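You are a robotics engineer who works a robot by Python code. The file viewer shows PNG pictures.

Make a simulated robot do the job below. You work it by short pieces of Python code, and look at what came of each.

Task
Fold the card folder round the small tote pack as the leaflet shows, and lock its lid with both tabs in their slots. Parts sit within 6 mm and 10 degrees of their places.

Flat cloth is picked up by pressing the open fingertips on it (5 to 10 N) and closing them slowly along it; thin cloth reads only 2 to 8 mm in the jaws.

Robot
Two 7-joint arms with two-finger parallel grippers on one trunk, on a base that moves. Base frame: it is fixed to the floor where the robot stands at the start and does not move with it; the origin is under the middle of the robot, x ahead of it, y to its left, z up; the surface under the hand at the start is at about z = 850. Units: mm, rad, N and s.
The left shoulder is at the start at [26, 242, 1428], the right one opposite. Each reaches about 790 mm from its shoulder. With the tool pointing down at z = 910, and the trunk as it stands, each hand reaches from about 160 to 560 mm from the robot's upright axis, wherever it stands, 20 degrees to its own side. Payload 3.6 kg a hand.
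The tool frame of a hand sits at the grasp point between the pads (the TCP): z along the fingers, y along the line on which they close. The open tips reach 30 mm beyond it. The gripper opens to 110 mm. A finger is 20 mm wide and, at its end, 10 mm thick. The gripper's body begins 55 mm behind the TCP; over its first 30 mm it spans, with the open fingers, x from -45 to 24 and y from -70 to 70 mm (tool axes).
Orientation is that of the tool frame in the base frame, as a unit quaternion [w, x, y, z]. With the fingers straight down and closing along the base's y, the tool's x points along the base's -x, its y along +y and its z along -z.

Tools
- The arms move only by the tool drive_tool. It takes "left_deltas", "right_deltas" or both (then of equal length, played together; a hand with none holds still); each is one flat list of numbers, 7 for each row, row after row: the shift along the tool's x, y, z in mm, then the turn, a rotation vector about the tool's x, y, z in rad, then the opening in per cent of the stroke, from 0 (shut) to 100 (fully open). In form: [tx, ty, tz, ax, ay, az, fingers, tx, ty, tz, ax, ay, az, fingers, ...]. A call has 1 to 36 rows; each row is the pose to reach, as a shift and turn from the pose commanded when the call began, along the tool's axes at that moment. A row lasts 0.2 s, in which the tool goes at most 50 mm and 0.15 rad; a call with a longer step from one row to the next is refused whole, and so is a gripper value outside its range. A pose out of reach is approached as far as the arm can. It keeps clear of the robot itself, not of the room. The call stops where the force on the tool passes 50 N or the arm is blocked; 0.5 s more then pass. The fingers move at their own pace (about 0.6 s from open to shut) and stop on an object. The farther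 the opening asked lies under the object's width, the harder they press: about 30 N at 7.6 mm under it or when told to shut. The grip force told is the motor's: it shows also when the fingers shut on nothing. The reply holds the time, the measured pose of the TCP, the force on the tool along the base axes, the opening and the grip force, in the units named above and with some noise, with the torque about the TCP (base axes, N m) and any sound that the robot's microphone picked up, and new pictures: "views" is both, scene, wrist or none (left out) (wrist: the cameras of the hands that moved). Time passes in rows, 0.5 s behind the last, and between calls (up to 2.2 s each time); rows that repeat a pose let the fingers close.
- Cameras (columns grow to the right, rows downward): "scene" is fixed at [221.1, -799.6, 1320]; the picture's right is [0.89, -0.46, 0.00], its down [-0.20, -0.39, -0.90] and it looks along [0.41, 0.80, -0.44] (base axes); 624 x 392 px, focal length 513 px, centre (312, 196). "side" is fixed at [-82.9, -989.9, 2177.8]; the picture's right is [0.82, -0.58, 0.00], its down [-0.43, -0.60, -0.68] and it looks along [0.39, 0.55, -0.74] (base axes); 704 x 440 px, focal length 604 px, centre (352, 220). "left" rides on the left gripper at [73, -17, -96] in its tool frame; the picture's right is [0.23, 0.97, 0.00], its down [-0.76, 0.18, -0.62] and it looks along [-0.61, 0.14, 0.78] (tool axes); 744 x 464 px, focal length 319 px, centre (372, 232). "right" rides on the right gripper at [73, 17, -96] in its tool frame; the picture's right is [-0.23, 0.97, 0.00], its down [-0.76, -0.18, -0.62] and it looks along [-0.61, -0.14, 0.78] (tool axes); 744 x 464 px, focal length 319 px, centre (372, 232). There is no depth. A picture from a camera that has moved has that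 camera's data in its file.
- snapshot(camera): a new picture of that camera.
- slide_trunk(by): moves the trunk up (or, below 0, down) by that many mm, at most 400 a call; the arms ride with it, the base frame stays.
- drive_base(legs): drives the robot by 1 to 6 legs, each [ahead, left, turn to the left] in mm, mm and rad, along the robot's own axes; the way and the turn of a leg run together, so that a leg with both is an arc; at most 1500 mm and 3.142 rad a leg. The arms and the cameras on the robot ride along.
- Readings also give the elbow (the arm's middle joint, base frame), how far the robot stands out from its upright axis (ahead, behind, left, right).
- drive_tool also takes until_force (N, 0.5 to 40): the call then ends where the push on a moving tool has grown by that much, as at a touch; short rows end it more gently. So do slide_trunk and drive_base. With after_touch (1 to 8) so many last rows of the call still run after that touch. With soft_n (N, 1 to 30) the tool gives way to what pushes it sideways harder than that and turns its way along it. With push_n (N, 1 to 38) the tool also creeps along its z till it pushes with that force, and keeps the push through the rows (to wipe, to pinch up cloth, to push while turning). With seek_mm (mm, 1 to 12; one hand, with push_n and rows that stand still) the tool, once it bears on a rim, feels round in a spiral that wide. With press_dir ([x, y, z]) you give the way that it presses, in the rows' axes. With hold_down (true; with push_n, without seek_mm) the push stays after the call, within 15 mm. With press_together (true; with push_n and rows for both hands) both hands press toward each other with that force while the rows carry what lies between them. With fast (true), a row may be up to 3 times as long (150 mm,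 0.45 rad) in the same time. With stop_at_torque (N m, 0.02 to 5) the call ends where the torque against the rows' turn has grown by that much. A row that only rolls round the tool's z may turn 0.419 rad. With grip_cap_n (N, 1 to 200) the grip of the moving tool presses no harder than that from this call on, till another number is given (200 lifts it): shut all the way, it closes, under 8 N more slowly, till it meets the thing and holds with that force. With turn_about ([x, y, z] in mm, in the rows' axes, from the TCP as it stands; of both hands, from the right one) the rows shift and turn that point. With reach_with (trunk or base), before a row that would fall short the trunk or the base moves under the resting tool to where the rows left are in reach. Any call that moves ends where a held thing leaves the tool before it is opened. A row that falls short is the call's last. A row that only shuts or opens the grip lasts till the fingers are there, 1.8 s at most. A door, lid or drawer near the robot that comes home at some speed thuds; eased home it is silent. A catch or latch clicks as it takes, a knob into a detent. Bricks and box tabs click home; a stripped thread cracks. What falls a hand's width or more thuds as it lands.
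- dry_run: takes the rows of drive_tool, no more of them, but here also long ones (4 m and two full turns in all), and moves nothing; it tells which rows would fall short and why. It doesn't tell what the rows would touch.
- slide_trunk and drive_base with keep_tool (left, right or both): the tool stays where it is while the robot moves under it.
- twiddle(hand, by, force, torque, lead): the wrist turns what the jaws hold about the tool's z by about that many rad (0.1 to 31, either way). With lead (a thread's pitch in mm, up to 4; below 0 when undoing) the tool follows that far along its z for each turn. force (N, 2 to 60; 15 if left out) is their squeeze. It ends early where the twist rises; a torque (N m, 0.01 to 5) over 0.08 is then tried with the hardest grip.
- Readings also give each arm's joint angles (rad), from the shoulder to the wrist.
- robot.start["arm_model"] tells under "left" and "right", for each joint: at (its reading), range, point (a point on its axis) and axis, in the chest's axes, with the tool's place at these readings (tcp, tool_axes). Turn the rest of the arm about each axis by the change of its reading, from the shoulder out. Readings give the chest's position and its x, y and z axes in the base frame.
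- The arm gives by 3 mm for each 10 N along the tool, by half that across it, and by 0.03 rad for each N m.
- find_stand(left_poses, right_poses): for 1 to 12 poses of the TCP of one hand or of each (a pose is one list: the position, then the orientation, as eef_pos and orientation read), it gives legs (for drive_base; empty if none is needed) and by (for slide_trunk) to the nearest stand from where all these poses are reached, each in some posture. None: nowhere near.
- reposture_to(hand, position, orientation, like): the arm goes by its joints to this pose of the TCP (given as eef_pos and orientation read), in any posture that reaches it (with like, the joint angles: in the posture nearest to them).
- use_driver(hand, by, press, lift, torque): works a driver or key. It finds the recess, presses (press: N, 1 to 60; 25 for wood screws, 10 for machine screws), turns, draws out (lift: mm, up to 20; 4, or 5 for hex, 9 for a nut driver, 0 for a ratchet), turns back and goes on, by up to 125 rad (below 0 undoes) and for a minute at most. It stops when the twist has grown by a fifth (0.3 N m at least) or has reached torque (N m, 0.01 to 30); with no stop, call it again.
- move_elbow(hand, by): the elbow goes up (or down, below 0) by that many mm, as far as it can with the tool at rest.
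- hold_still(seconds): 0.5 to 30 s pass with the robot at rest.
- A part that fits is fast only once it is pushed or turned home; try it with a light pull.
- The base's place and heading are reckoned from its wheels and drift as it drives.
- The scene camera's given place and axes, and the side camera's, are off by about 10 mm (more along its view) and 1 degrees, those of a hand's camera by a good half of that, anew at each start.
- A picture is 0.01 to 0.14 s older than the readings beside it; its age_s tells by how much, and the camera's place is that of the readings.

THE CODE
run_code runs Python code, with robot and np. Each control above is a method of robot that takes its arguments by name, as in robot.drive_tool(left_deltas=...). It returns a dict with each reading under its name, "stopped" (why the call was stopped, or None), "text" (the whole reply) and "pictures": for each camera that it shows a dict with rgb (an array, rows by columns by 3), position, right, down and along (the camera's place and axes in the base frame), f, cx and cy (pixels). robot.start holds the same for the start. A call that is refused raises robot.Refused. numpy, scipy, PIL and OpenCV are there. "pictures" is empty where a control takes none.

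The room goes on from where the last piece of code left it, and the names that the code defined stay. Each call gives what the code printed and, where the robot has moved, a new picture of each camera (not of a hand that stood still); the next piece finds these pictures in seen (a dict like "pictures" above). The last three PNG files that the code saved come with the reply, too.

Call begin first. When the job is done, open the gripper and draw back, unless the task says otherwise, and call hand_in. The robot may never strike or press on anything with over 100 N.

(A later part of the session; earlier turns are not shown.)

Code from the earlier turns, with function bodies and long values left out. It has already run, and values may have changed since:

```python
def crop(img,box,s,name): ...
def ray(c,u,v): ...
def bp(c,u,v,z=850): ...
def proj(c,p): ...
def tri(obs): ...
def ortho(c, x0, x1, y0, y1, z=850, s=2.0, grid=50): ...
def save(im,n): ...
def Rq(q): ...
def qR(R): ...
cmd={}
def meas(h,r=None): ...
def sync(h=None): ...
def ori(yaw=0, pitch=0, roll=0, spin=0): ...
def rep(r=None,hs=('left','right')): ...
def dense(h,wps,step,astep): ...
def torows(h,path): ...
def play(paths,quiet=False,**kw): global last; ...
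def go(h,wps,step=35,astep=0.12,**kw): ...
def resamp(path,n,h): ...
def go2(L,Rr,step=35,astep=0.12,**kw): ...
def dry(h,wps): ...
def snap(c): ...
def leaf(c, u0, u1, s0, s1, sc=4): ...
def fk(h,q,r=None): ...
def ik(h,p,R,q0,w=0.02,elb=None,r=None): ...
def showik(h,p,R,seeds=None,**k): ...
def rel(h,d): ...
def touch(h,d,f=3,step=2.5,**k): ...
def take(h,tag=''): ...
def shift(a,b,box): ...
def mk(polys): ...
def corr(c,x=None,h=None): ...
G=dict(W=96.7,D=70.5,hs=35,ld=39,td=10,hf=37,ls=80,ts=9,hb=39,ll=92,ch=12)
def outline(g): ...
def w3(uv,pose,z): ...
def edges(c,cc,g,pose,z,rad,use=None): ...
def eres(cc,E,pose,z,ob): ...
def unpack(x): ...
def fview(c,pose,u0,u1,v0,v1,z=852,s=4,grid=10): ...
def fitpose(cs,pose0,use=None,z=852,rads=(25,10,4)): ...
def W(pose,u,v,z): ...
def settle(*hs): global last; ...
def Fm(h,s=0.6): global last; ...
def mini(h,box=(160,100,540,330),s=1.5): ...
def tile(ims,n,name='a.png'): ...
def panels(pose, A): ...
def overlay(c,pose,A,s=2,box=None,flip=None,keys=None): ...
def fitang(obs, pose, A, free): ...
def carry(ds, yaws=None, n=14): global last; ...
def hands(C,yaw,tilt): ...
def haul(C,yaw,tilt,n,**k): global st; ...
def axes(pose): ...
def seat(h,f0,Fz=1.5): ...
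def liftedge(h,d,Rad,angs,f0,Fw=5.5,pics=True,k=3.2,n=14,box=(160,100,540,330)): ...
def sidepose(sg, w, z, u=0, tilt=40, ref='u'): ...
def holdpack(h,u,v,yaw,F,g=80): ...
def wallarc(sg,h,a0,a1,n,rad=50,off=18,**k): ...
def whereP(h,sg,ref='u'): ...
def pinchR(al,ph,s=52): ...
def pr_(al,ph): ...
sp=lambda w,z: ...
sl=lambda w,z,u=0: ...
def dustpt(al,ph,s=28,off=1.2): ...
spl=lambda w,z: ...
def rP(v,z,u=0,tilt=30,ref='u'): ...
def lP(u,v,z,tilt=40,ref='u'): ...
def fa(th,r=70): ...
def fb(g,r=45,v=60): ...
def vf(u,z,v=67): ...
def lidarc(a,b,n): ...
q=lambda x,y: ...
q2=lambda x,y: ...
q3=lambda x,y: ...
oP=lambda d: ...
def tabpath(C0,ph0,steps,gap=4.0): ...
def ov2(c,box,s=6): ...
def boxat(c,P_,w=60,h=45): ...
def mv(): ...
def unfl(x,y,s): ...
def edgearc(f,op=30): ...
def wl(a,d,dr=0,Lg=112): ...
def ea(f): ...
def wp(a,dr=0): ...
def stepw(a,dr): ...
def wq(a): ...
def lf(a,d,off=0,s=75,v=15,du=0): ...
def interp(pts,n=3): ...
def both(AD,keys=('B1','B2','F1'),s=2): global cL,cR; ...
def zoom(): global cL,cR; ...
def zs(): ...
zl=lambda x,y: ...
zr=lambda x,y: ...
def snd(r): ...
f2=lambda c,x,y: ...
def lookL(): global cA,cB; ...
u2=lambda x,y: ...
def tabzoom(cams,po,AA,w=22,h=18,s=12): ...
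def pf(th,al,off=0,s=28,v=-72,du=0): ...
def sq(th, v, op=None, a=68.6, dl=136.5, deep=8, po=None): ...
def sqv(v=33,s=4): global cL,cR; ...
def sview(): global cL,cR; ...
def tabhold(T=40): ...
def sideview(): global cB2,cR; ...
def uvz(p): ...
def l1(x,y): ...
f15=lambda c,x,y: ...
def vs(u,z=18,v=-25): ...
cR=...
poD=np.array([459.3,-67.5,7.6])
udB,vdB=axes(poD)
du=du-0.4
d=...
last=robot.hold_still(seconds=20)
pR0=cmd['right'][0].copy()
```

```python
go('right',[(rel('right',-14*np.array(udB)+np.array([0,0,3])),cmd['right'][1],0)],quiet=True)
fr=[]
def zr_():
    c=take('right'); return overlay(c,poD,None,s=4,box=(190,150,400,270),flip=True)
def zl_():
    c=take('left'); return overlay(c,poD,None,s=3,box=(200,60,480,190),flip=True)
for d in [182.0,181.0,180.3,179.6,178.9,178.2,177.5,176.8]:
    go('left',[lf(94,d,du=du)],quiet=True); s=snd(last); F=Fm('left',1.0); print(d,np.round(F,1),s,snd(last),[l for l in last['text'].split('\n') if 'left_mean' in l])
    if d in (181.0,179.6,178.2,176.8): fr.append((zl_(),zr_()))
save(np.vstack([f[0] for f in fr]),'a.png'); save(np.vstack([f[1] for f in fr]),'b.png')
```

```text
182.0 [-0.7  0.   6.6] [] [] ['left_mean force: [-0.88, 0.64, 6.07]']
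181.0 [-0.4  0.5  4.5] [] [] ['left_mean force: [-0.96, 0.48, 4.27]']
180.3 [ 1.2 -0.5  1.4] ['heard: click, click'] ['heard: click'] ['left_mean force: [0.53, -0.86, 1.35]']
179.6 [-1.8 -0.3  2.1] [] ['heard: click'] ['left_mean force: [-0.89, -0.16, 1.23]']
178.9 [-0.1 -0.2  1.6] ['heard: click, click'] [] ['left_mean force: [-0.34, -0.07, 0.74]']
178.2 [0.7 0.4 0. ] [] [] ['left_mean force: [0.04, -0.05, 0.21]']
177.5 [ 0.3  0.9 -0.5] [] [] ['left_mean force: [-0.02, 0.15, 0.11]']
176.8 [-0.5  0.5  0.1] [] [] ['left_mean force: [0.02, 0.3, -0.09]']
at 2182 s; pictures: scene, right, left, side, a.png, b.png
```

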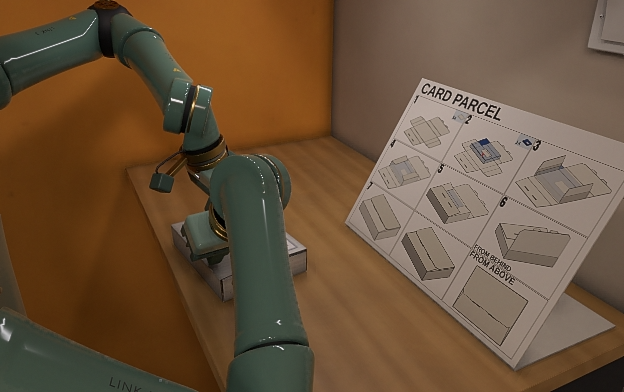

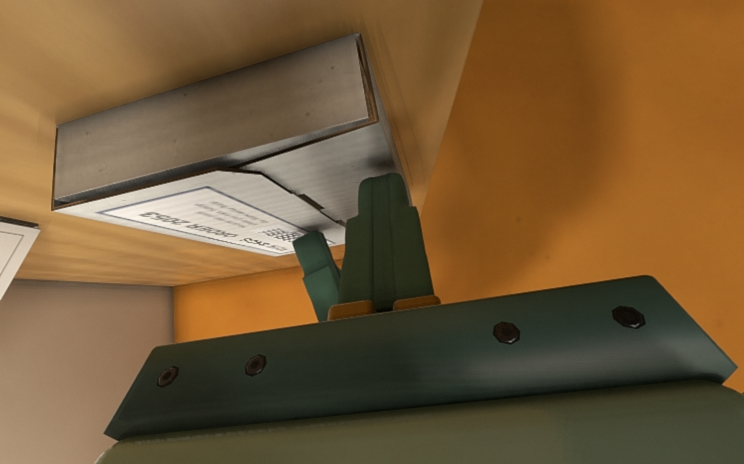

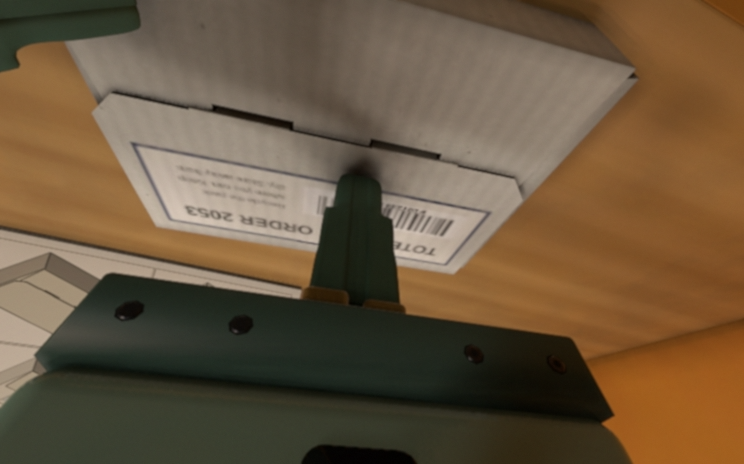

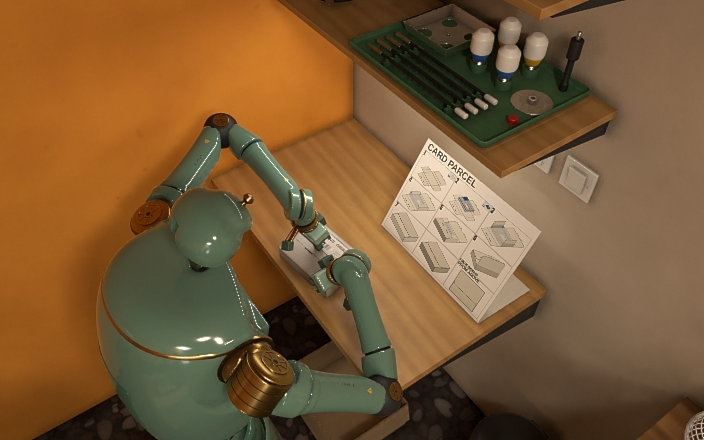

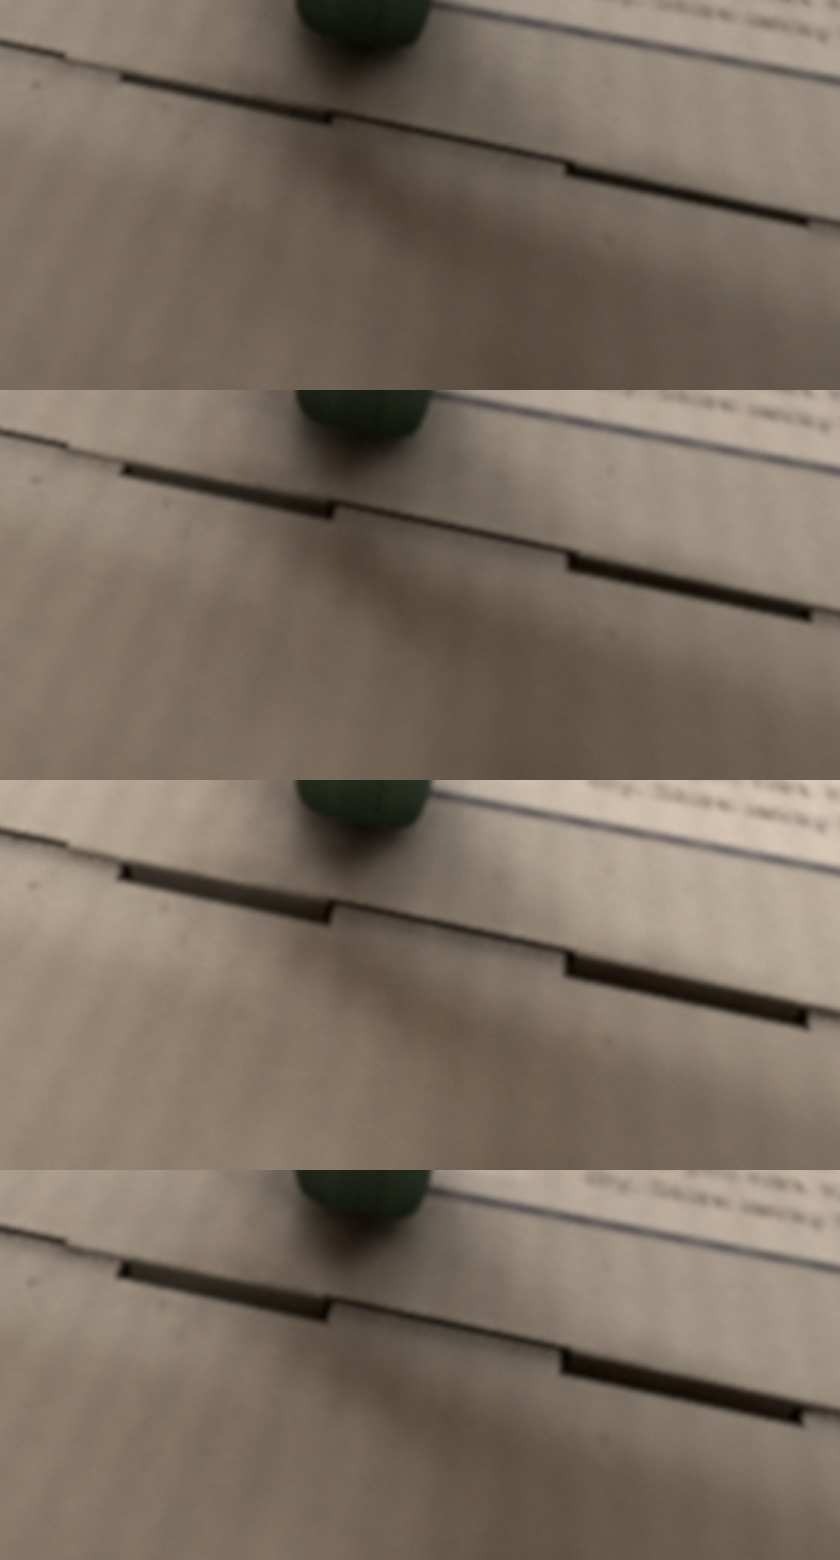

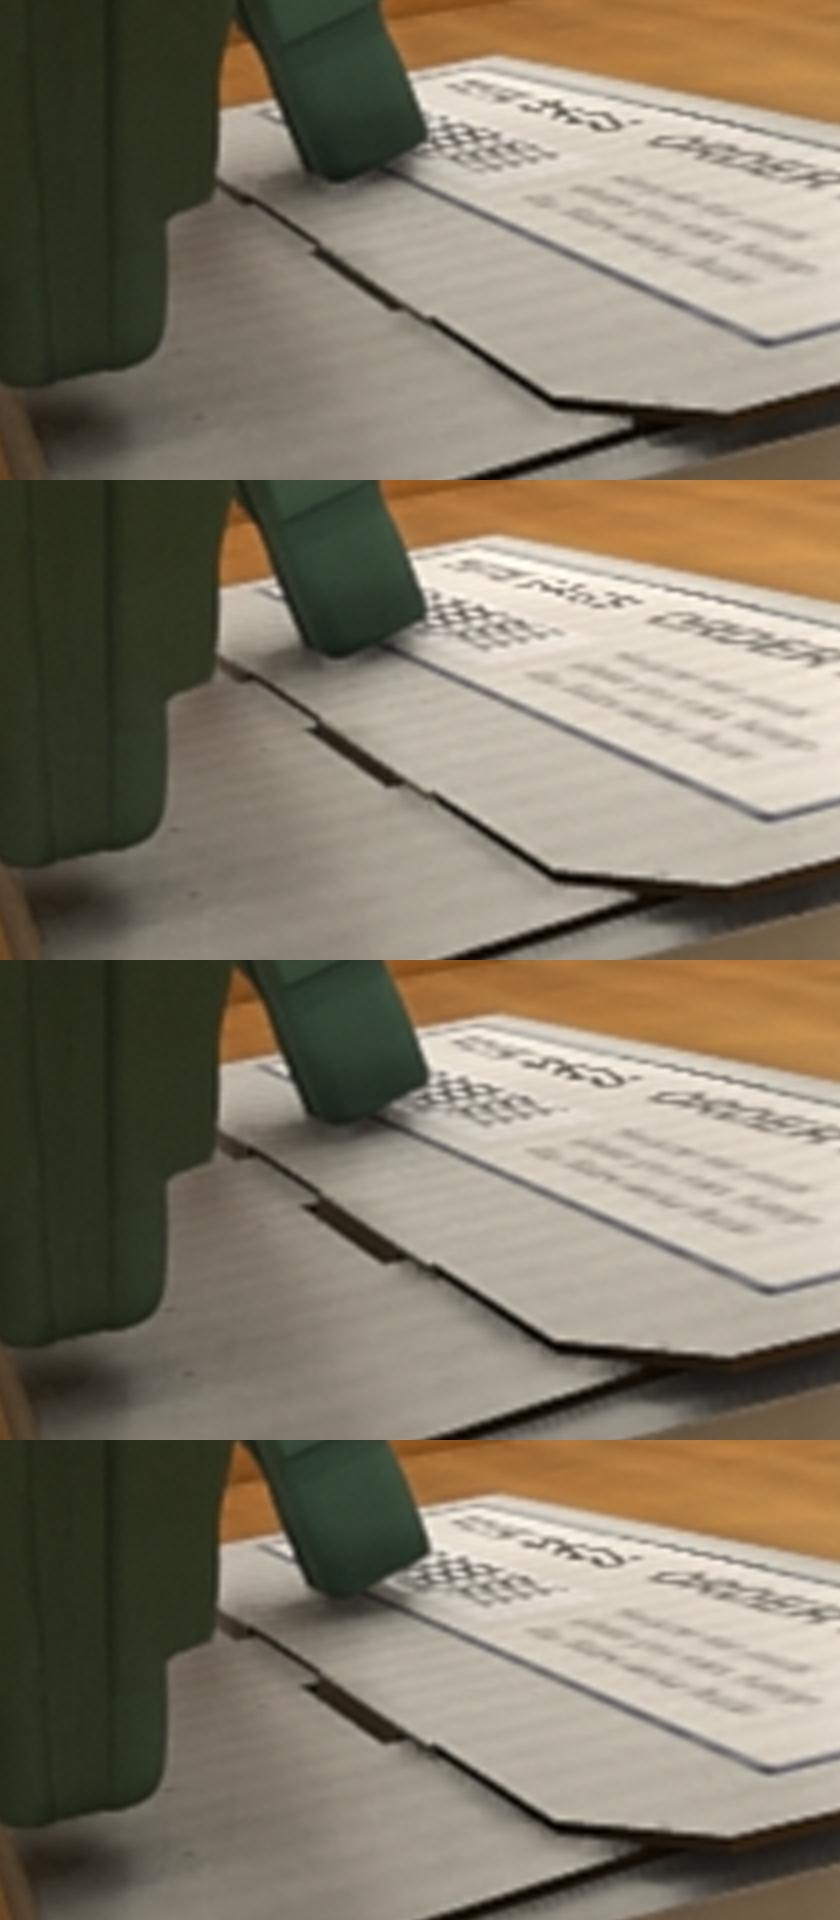

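```python
go('left',[lf(94,175.8,du=du)],quiet=True); print(snd(last))
fr=[]
for k in range(4):
    if k: last=robot.hold_still(seconds=30); print(snd(last),[l for l in last['text'].split('\n') if 'left_mean' in l])
    fr.append((zl_(),zr_()))
save(np.vstack([f[0] for f in fr]),'a.png'); save(np.vstack([f[1] for f in fr]),'b.png')
```

```text
[]
[] ['left_mean force: [0.07, 0.04, 0.0]']
[] ['left_mean force: [0.0, 0.02, -0.02]']
[] ['left_mean force: [-0.02, 0.03, 0.04]']
at 2273 s; pictures: scene, side, a.png, b.png
```

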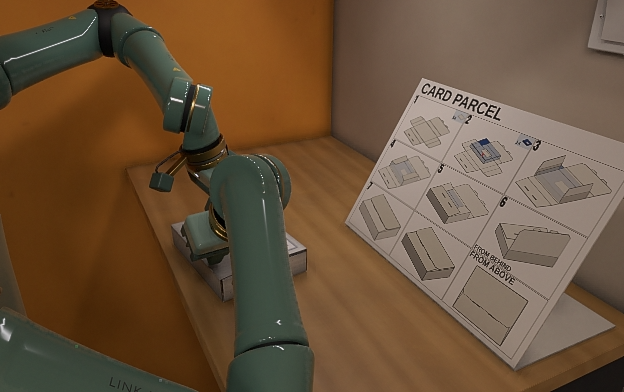

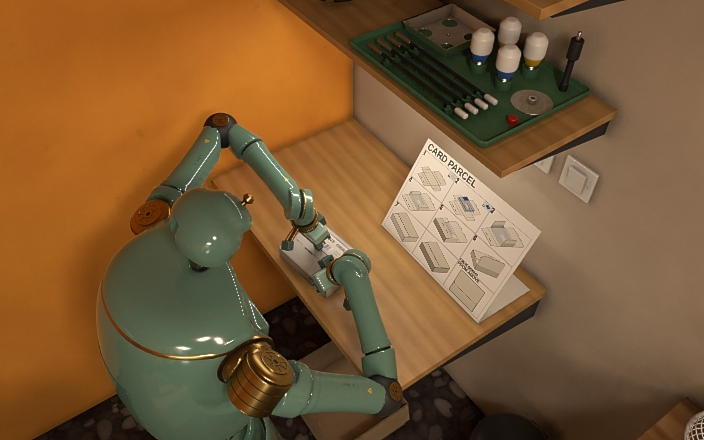

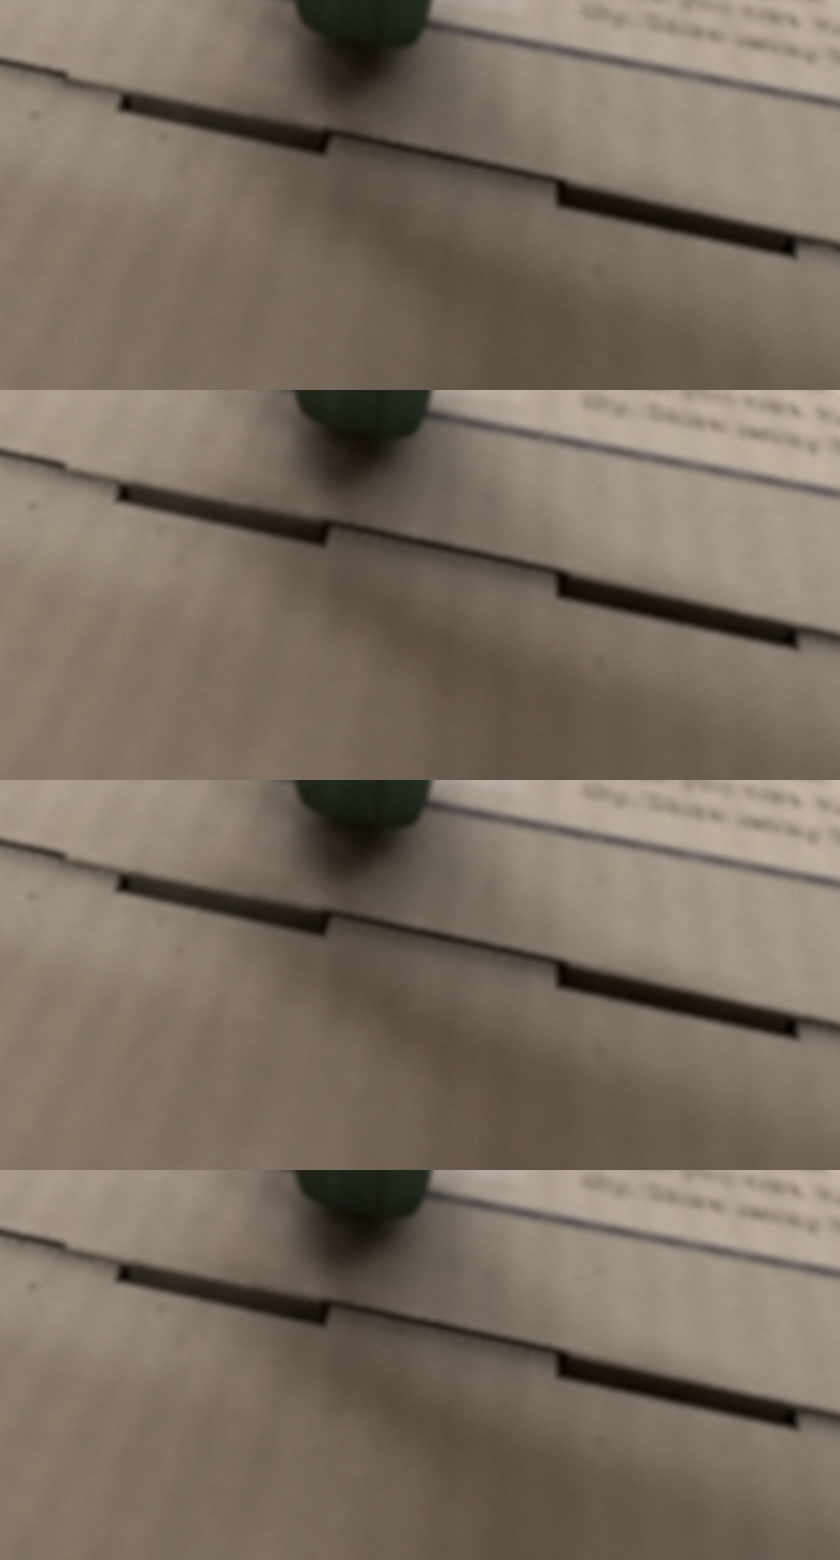

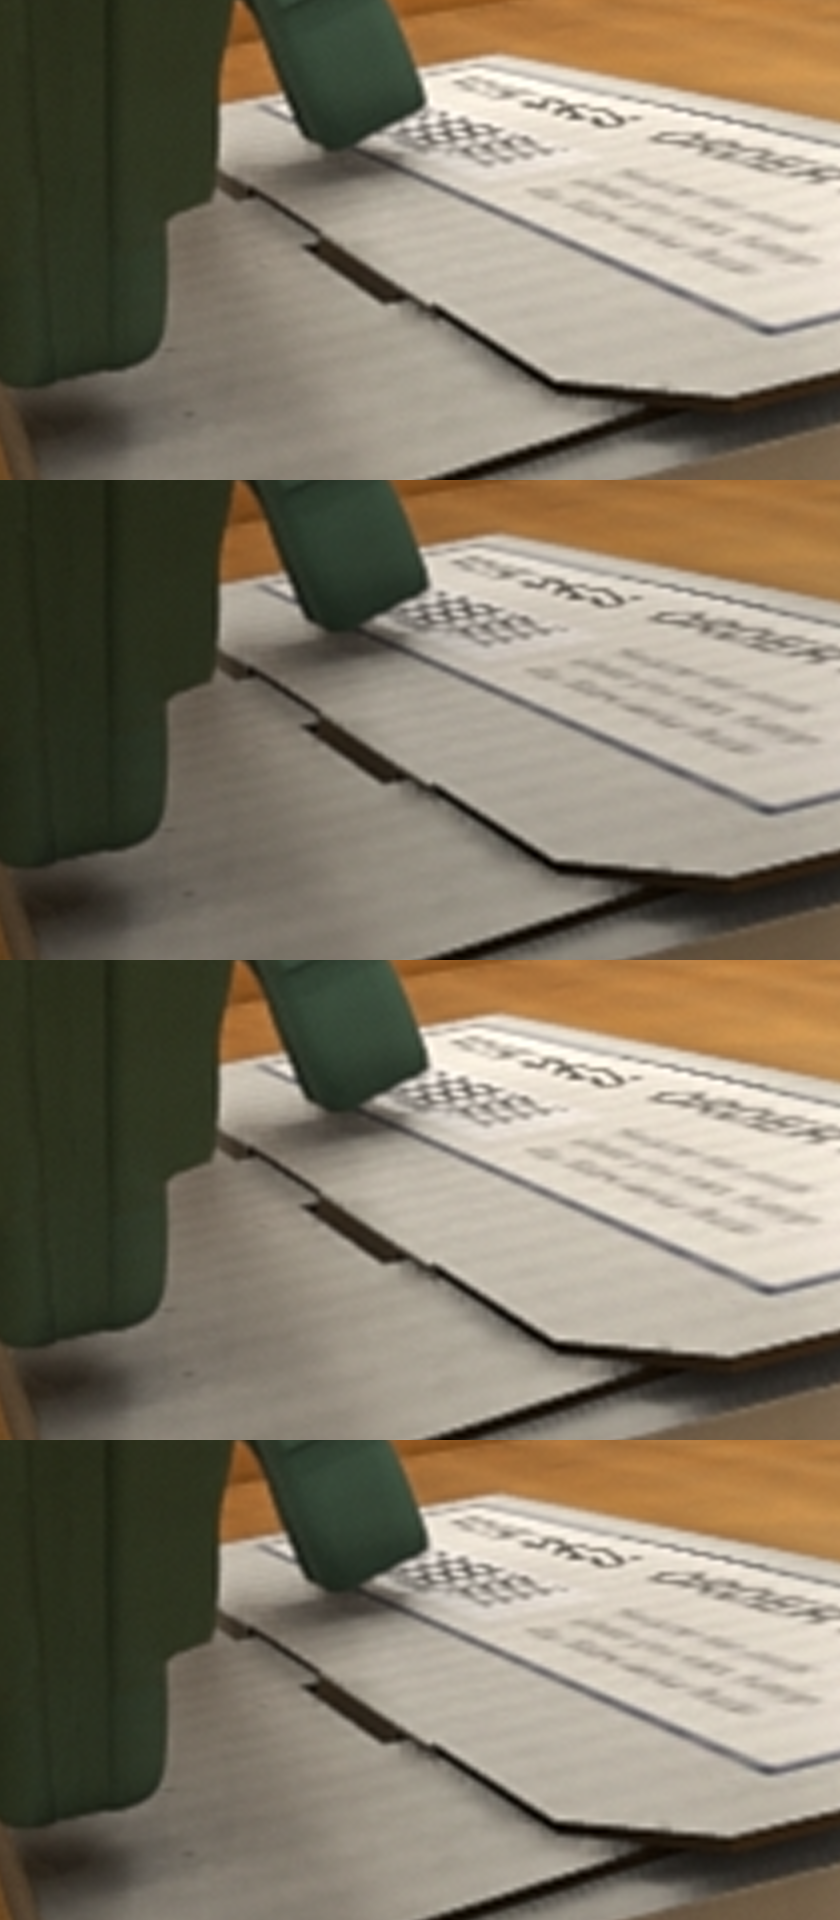

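```python
cR0=take('right'); cL0=take('left')
go('left',[(rel('left',[0,0,35]),cmd['left'][1],0)],quiet=True); print(snd(last))
go('right',[(rel('right',[0,-25,25]),cmd['right'][1],0)],quiet=True); print(snd(last))
print(lP(-20,130,60,33,'u')[0], W(poD,0,120,935))
cR=take('right'); cL=take('left')
save(overlay(cL,poD,None,s=2,flip=True),'a.png'); save(overlay(cR,poD,None,s=2,flip=True),'b.png')
```

```text
[]
[]
[419.   83.2 930.2] [443.4  51.4 935. ]
at 2274 s; pictures: scene, right, left, side, a.png, b.png
```

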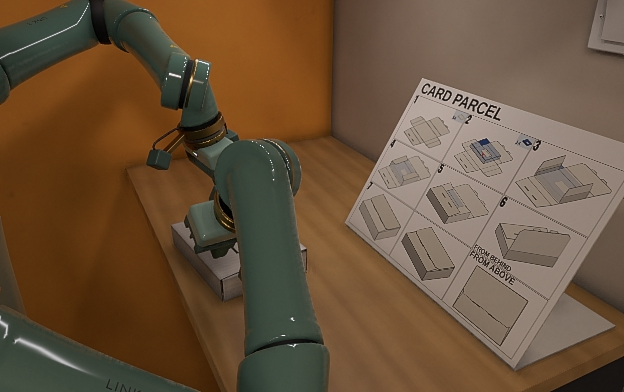

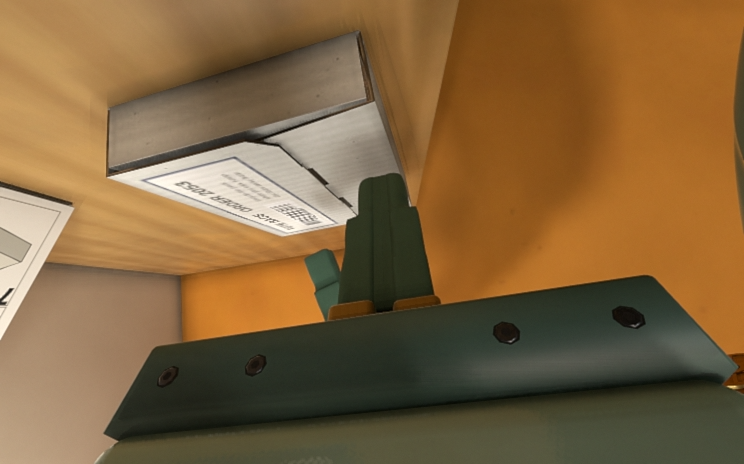

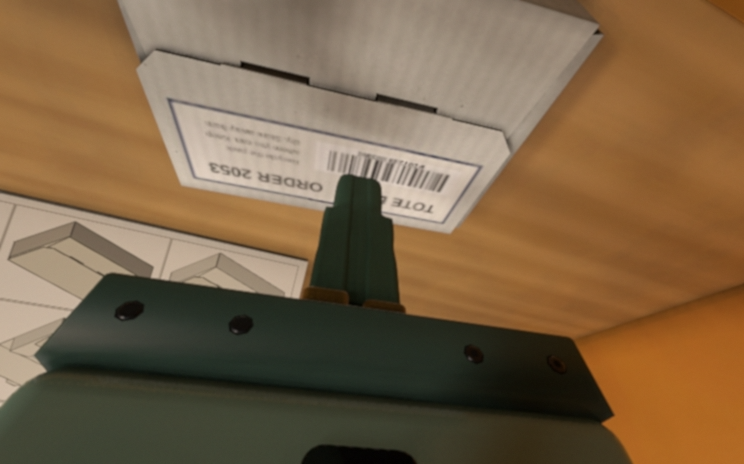

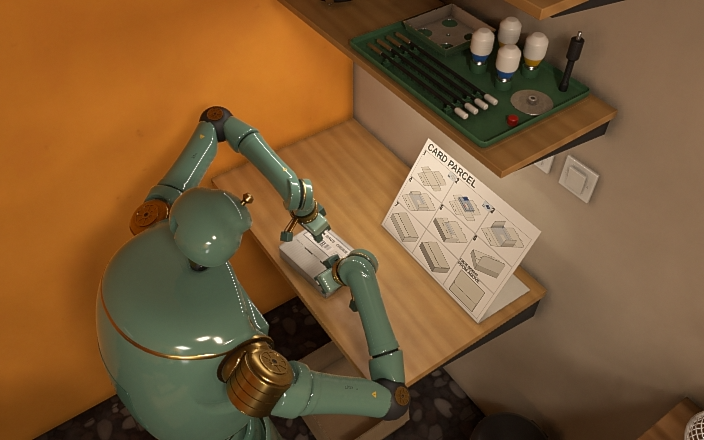

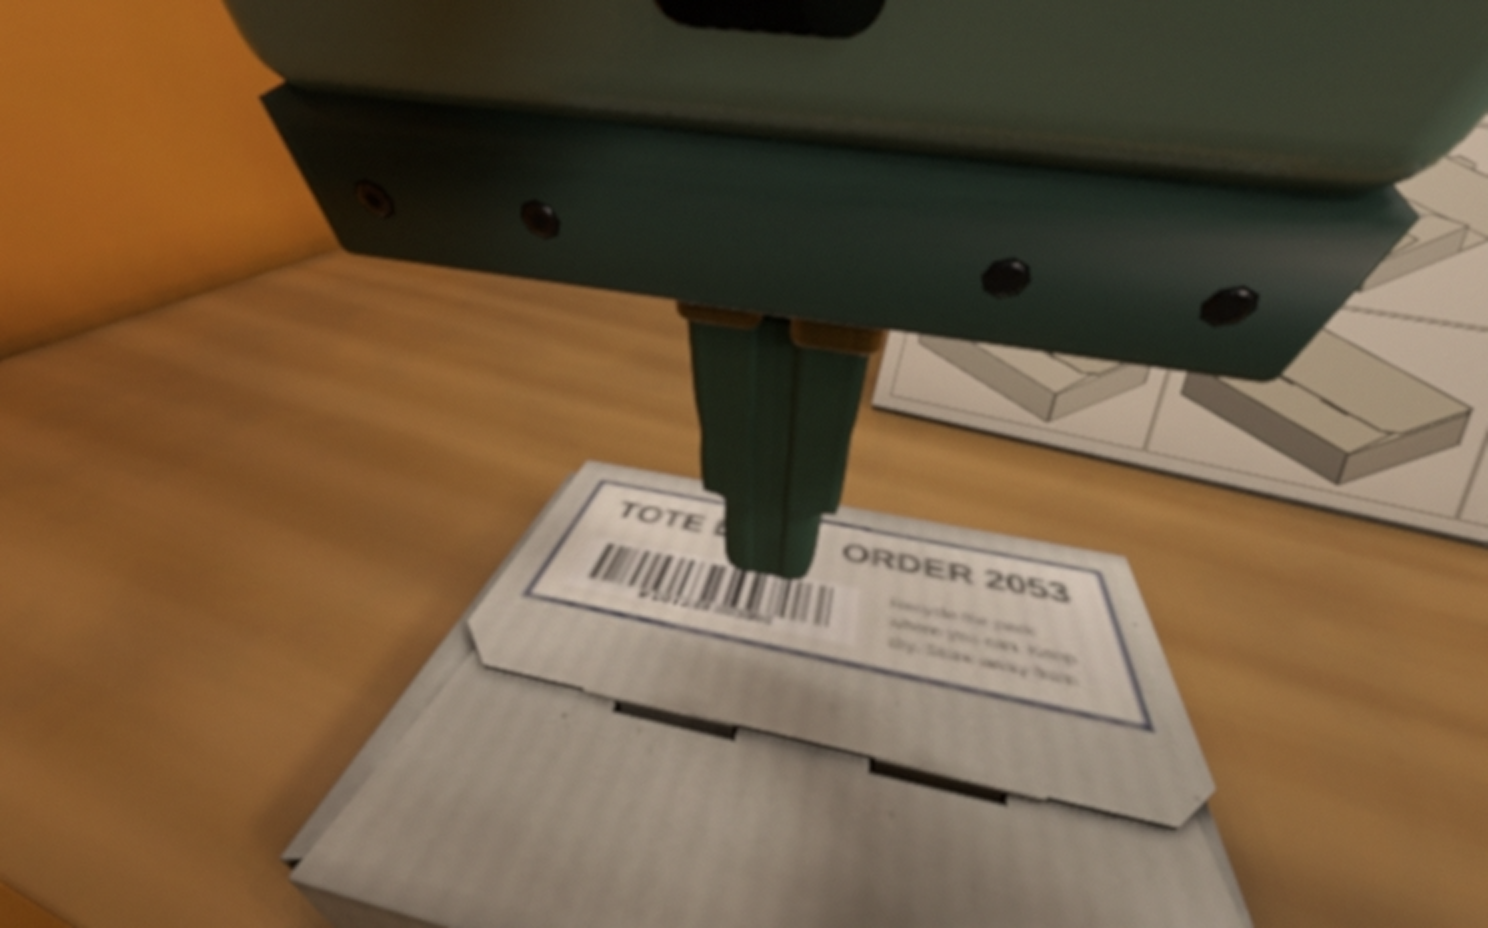

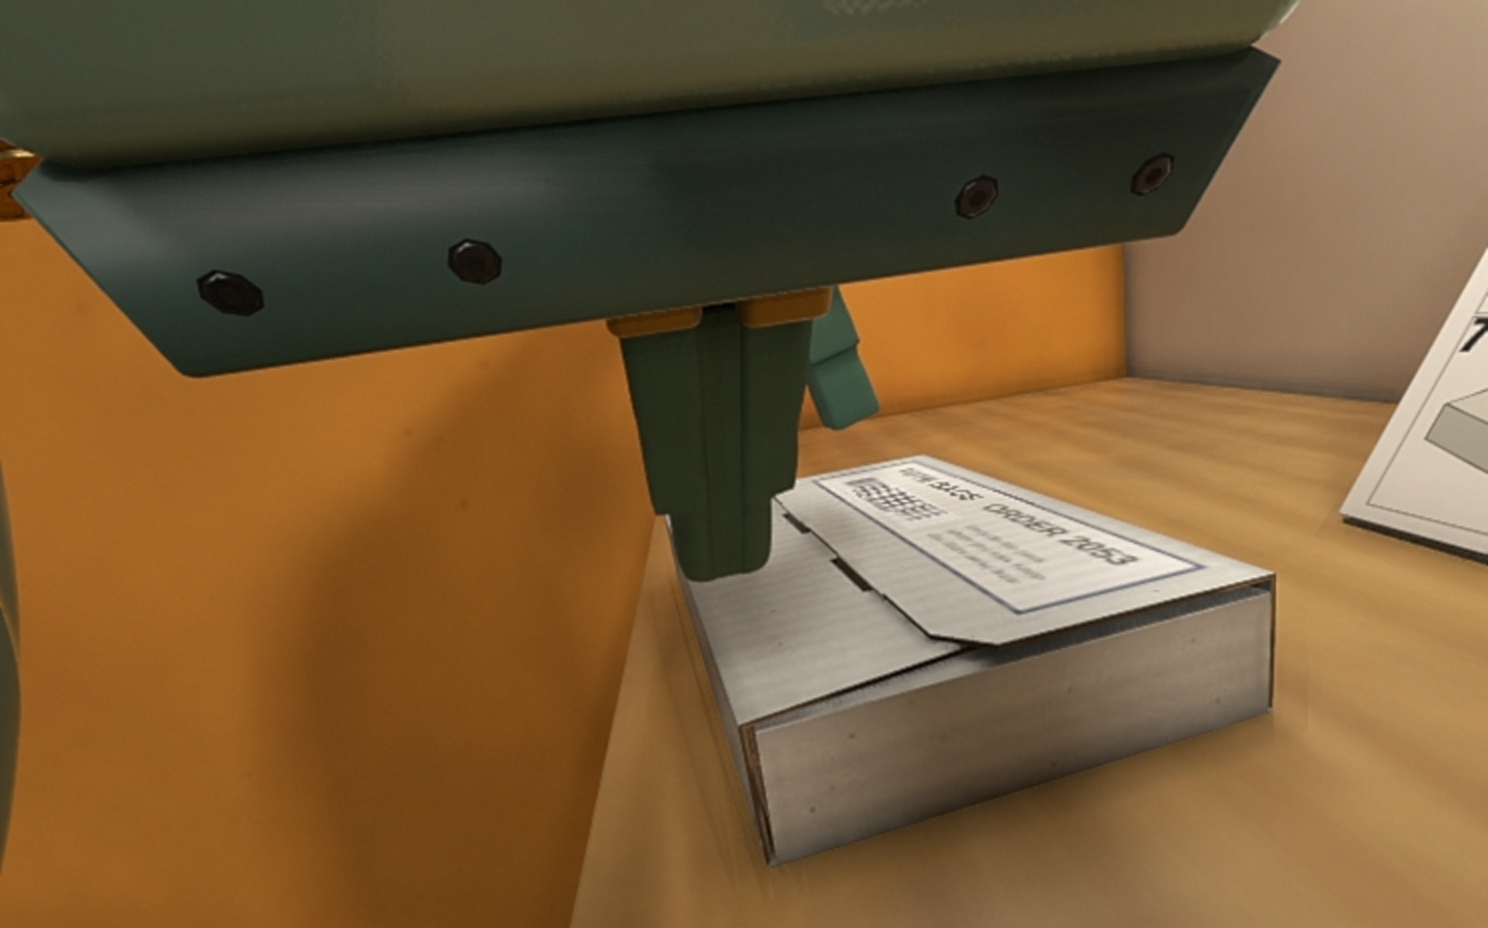

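```python
go('left',[(W(poD,-15,100,975),ori(7.6-40,20),0)],quiet=True)
go('left',[(W(poD,0,130,950),ori(7.6-90,35),100),(W(poD,0,120,938),ori(7.6-90,35),100)],quiet=True)
robot.hold_still(seconds=1); cB=take('left')
go('left',[(W(poD,-10,110,965),ori(7.6-45,20),100),(W(poD,-20,82,945),ori(7.6,15),100)],quiet=True)
robot.hold_still(seconds=1); cA=take('left'); print(last['left_elbow'])
AD={'L':(82,98),'R':(88,92),'F':(86,92),'B':(90,89,88)}
save(overlay(cA,poD,None,s=2,flip=True),'a.png'); save(overlay(cB,poD,None,s=2,flip=True),'b.png'); save(overlay(cA,poD,AD,s=2,flip=True),'c.png')
```

```text
[288.2, 273.6, 1187.0]
at 2284 s; pictures: scene, left, side, a.png, b.png, c.png
```

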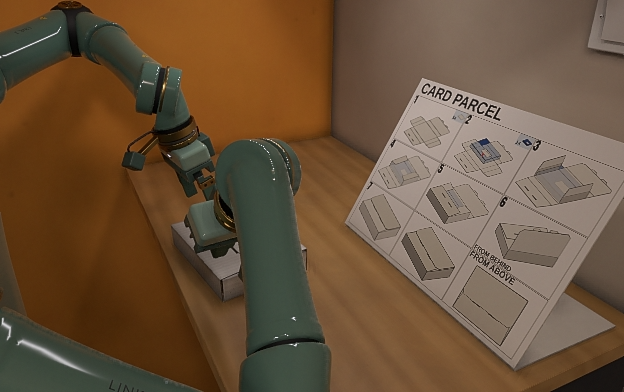

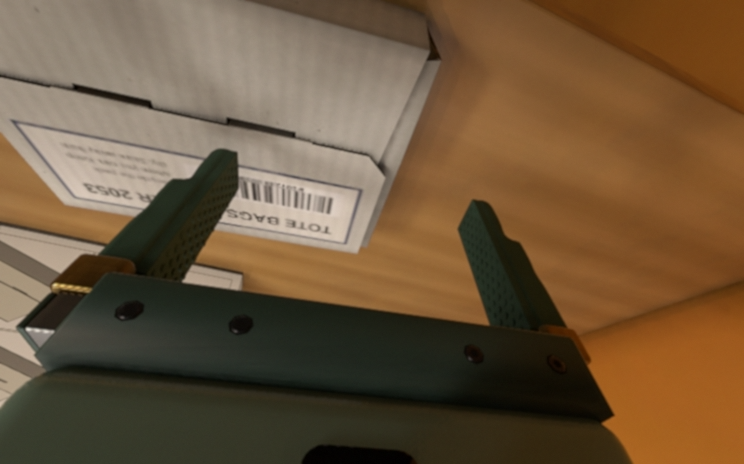

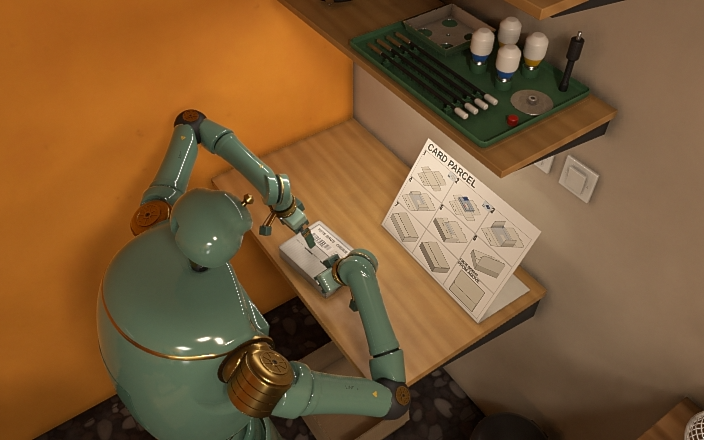

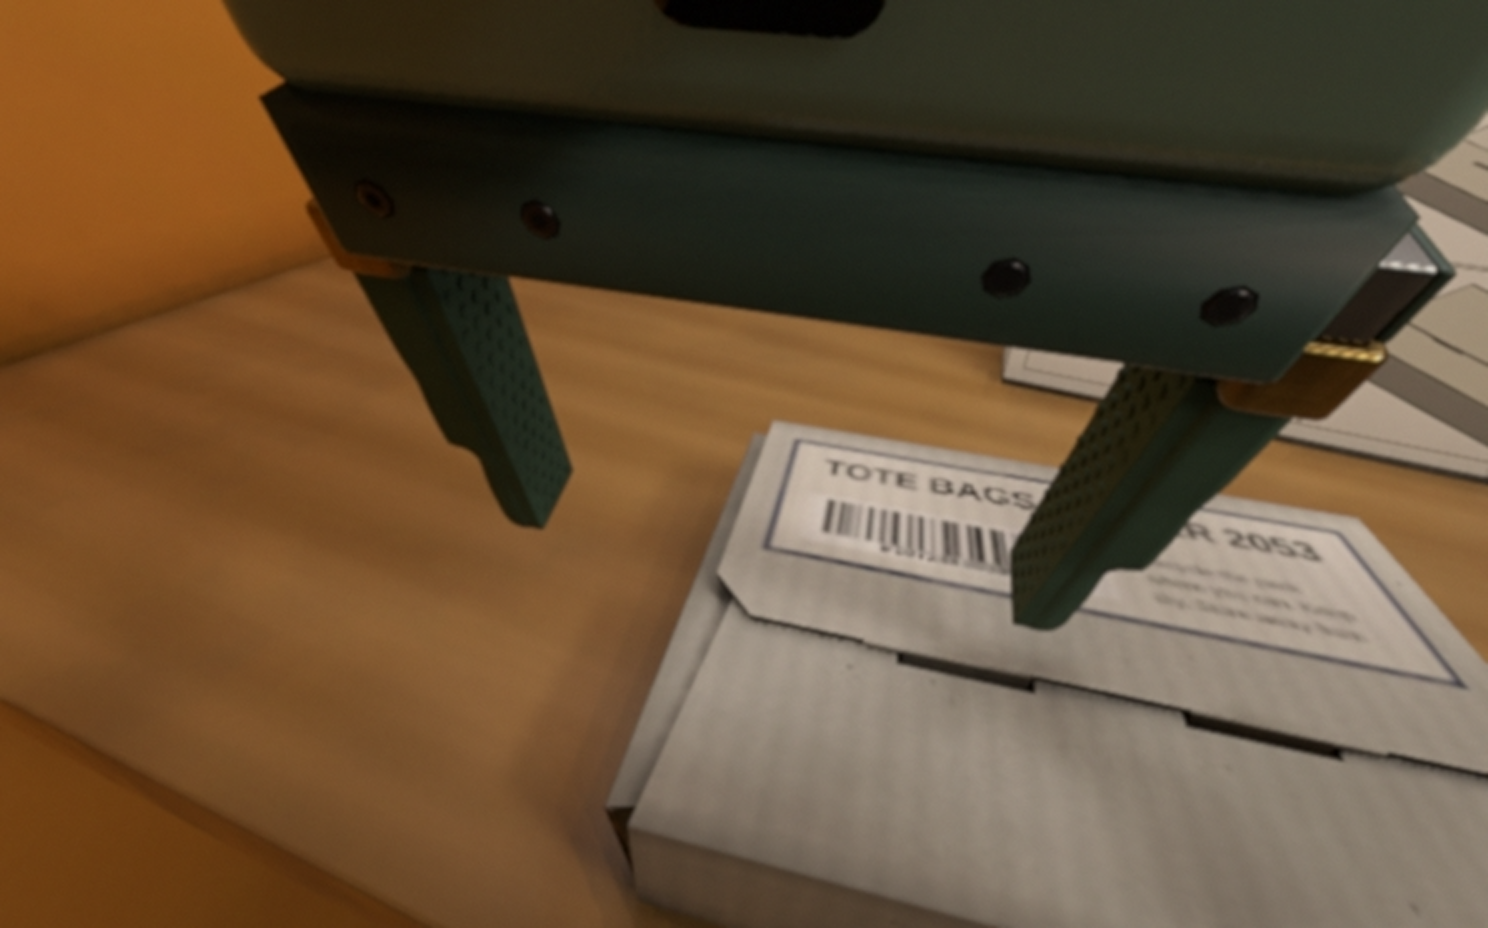

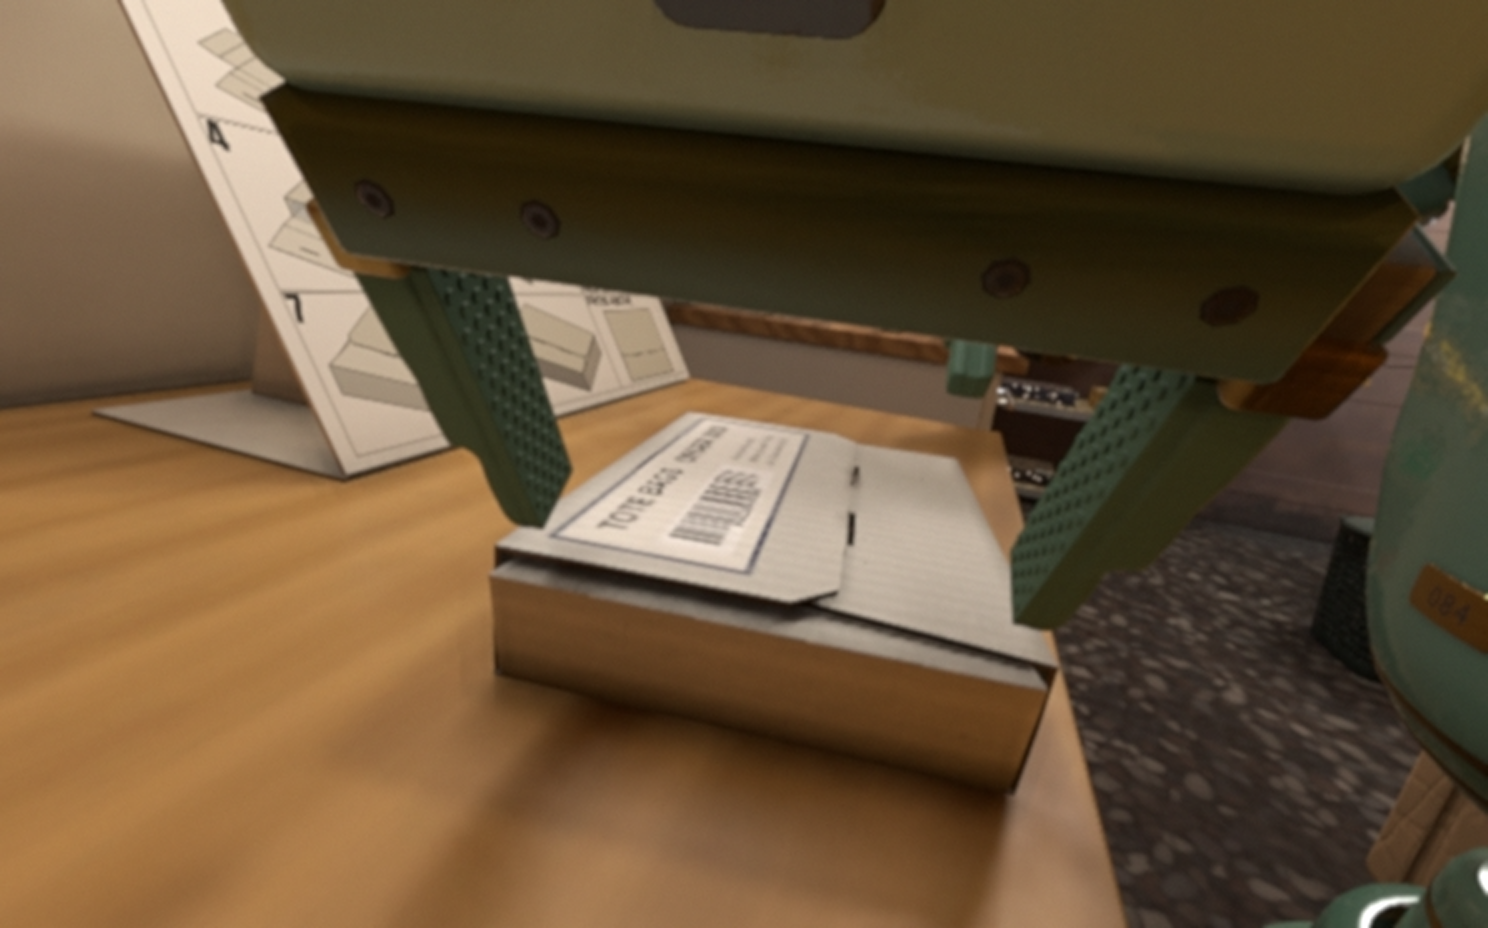

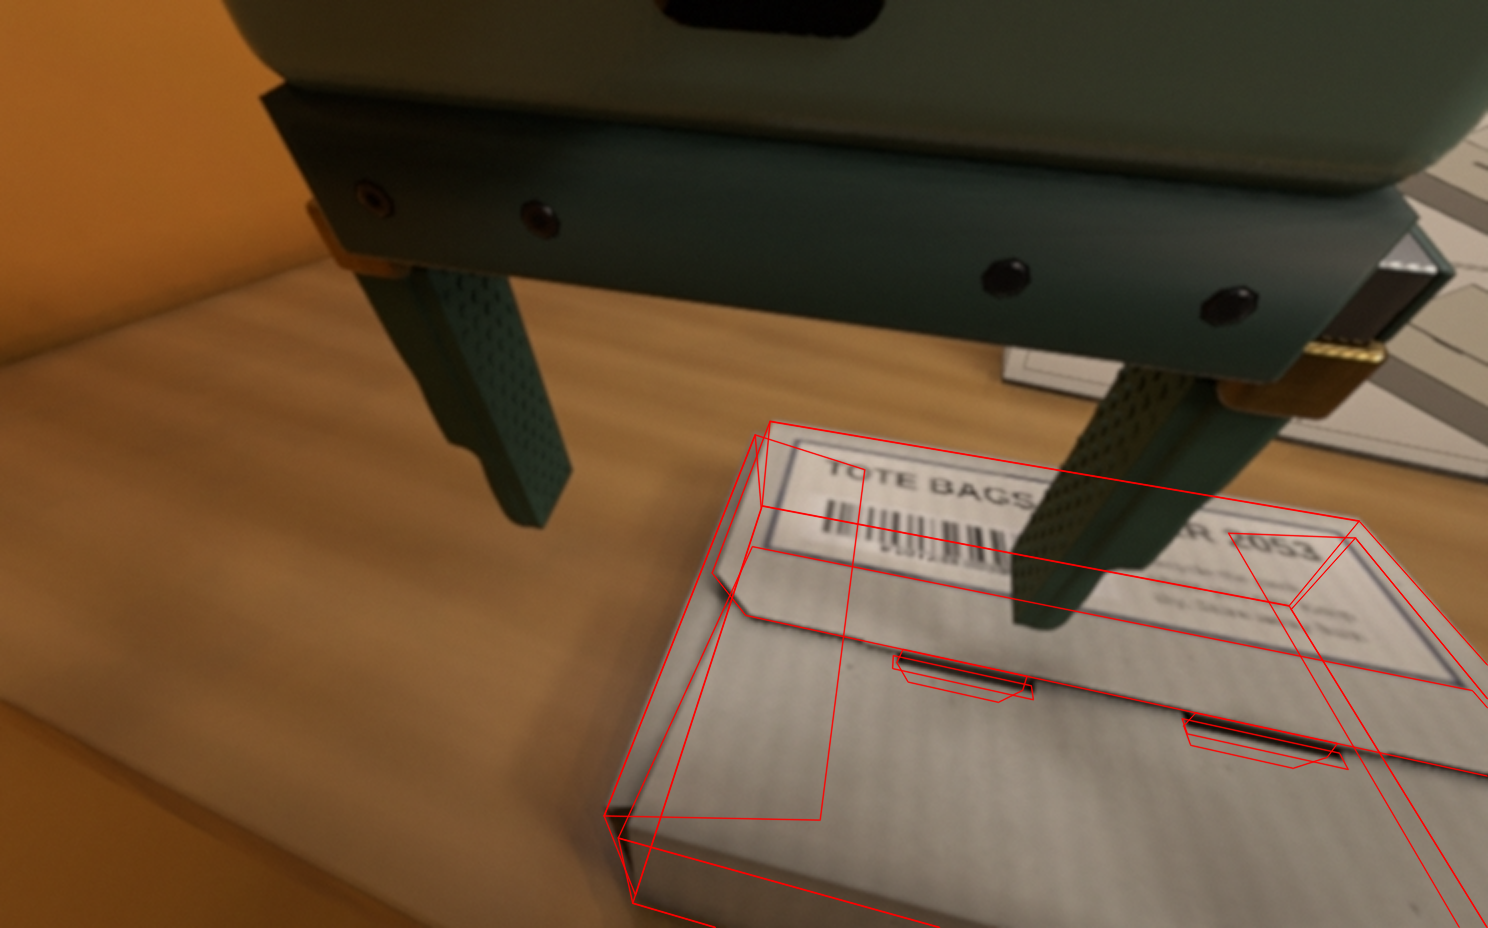

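```python
print(G)
save(np.hstack([overlay(cA,poD,None,s=8,box=(395,0,475,90),flip=True),overlay(cA,poD,None,s=8,box=(330,200,410,290),flip=True)]),'a.png')
save(np.hstack([overlay(cB,poD,None,s=8,box=(460,110,530,210),flip=True),overlay(cB,poD,None,s=8,box=(195,55,265,155),flip=True)]),'b.png')
```

```text
{'W': 98.76682541737136, 'D': 72.00987513459789, 'hs': 35.54471048286515, 'ld': 42.20469820550972, 'td': 9.942794229432815, 'hf': 39.01544429488306, 'ls': 83.08561518961054, 'ts': 7.875785131985333, 'hb': 43.0, 'll': 94.5, 'ch': 12.0}
at 2284 s; pictures: a.png, b.png
```

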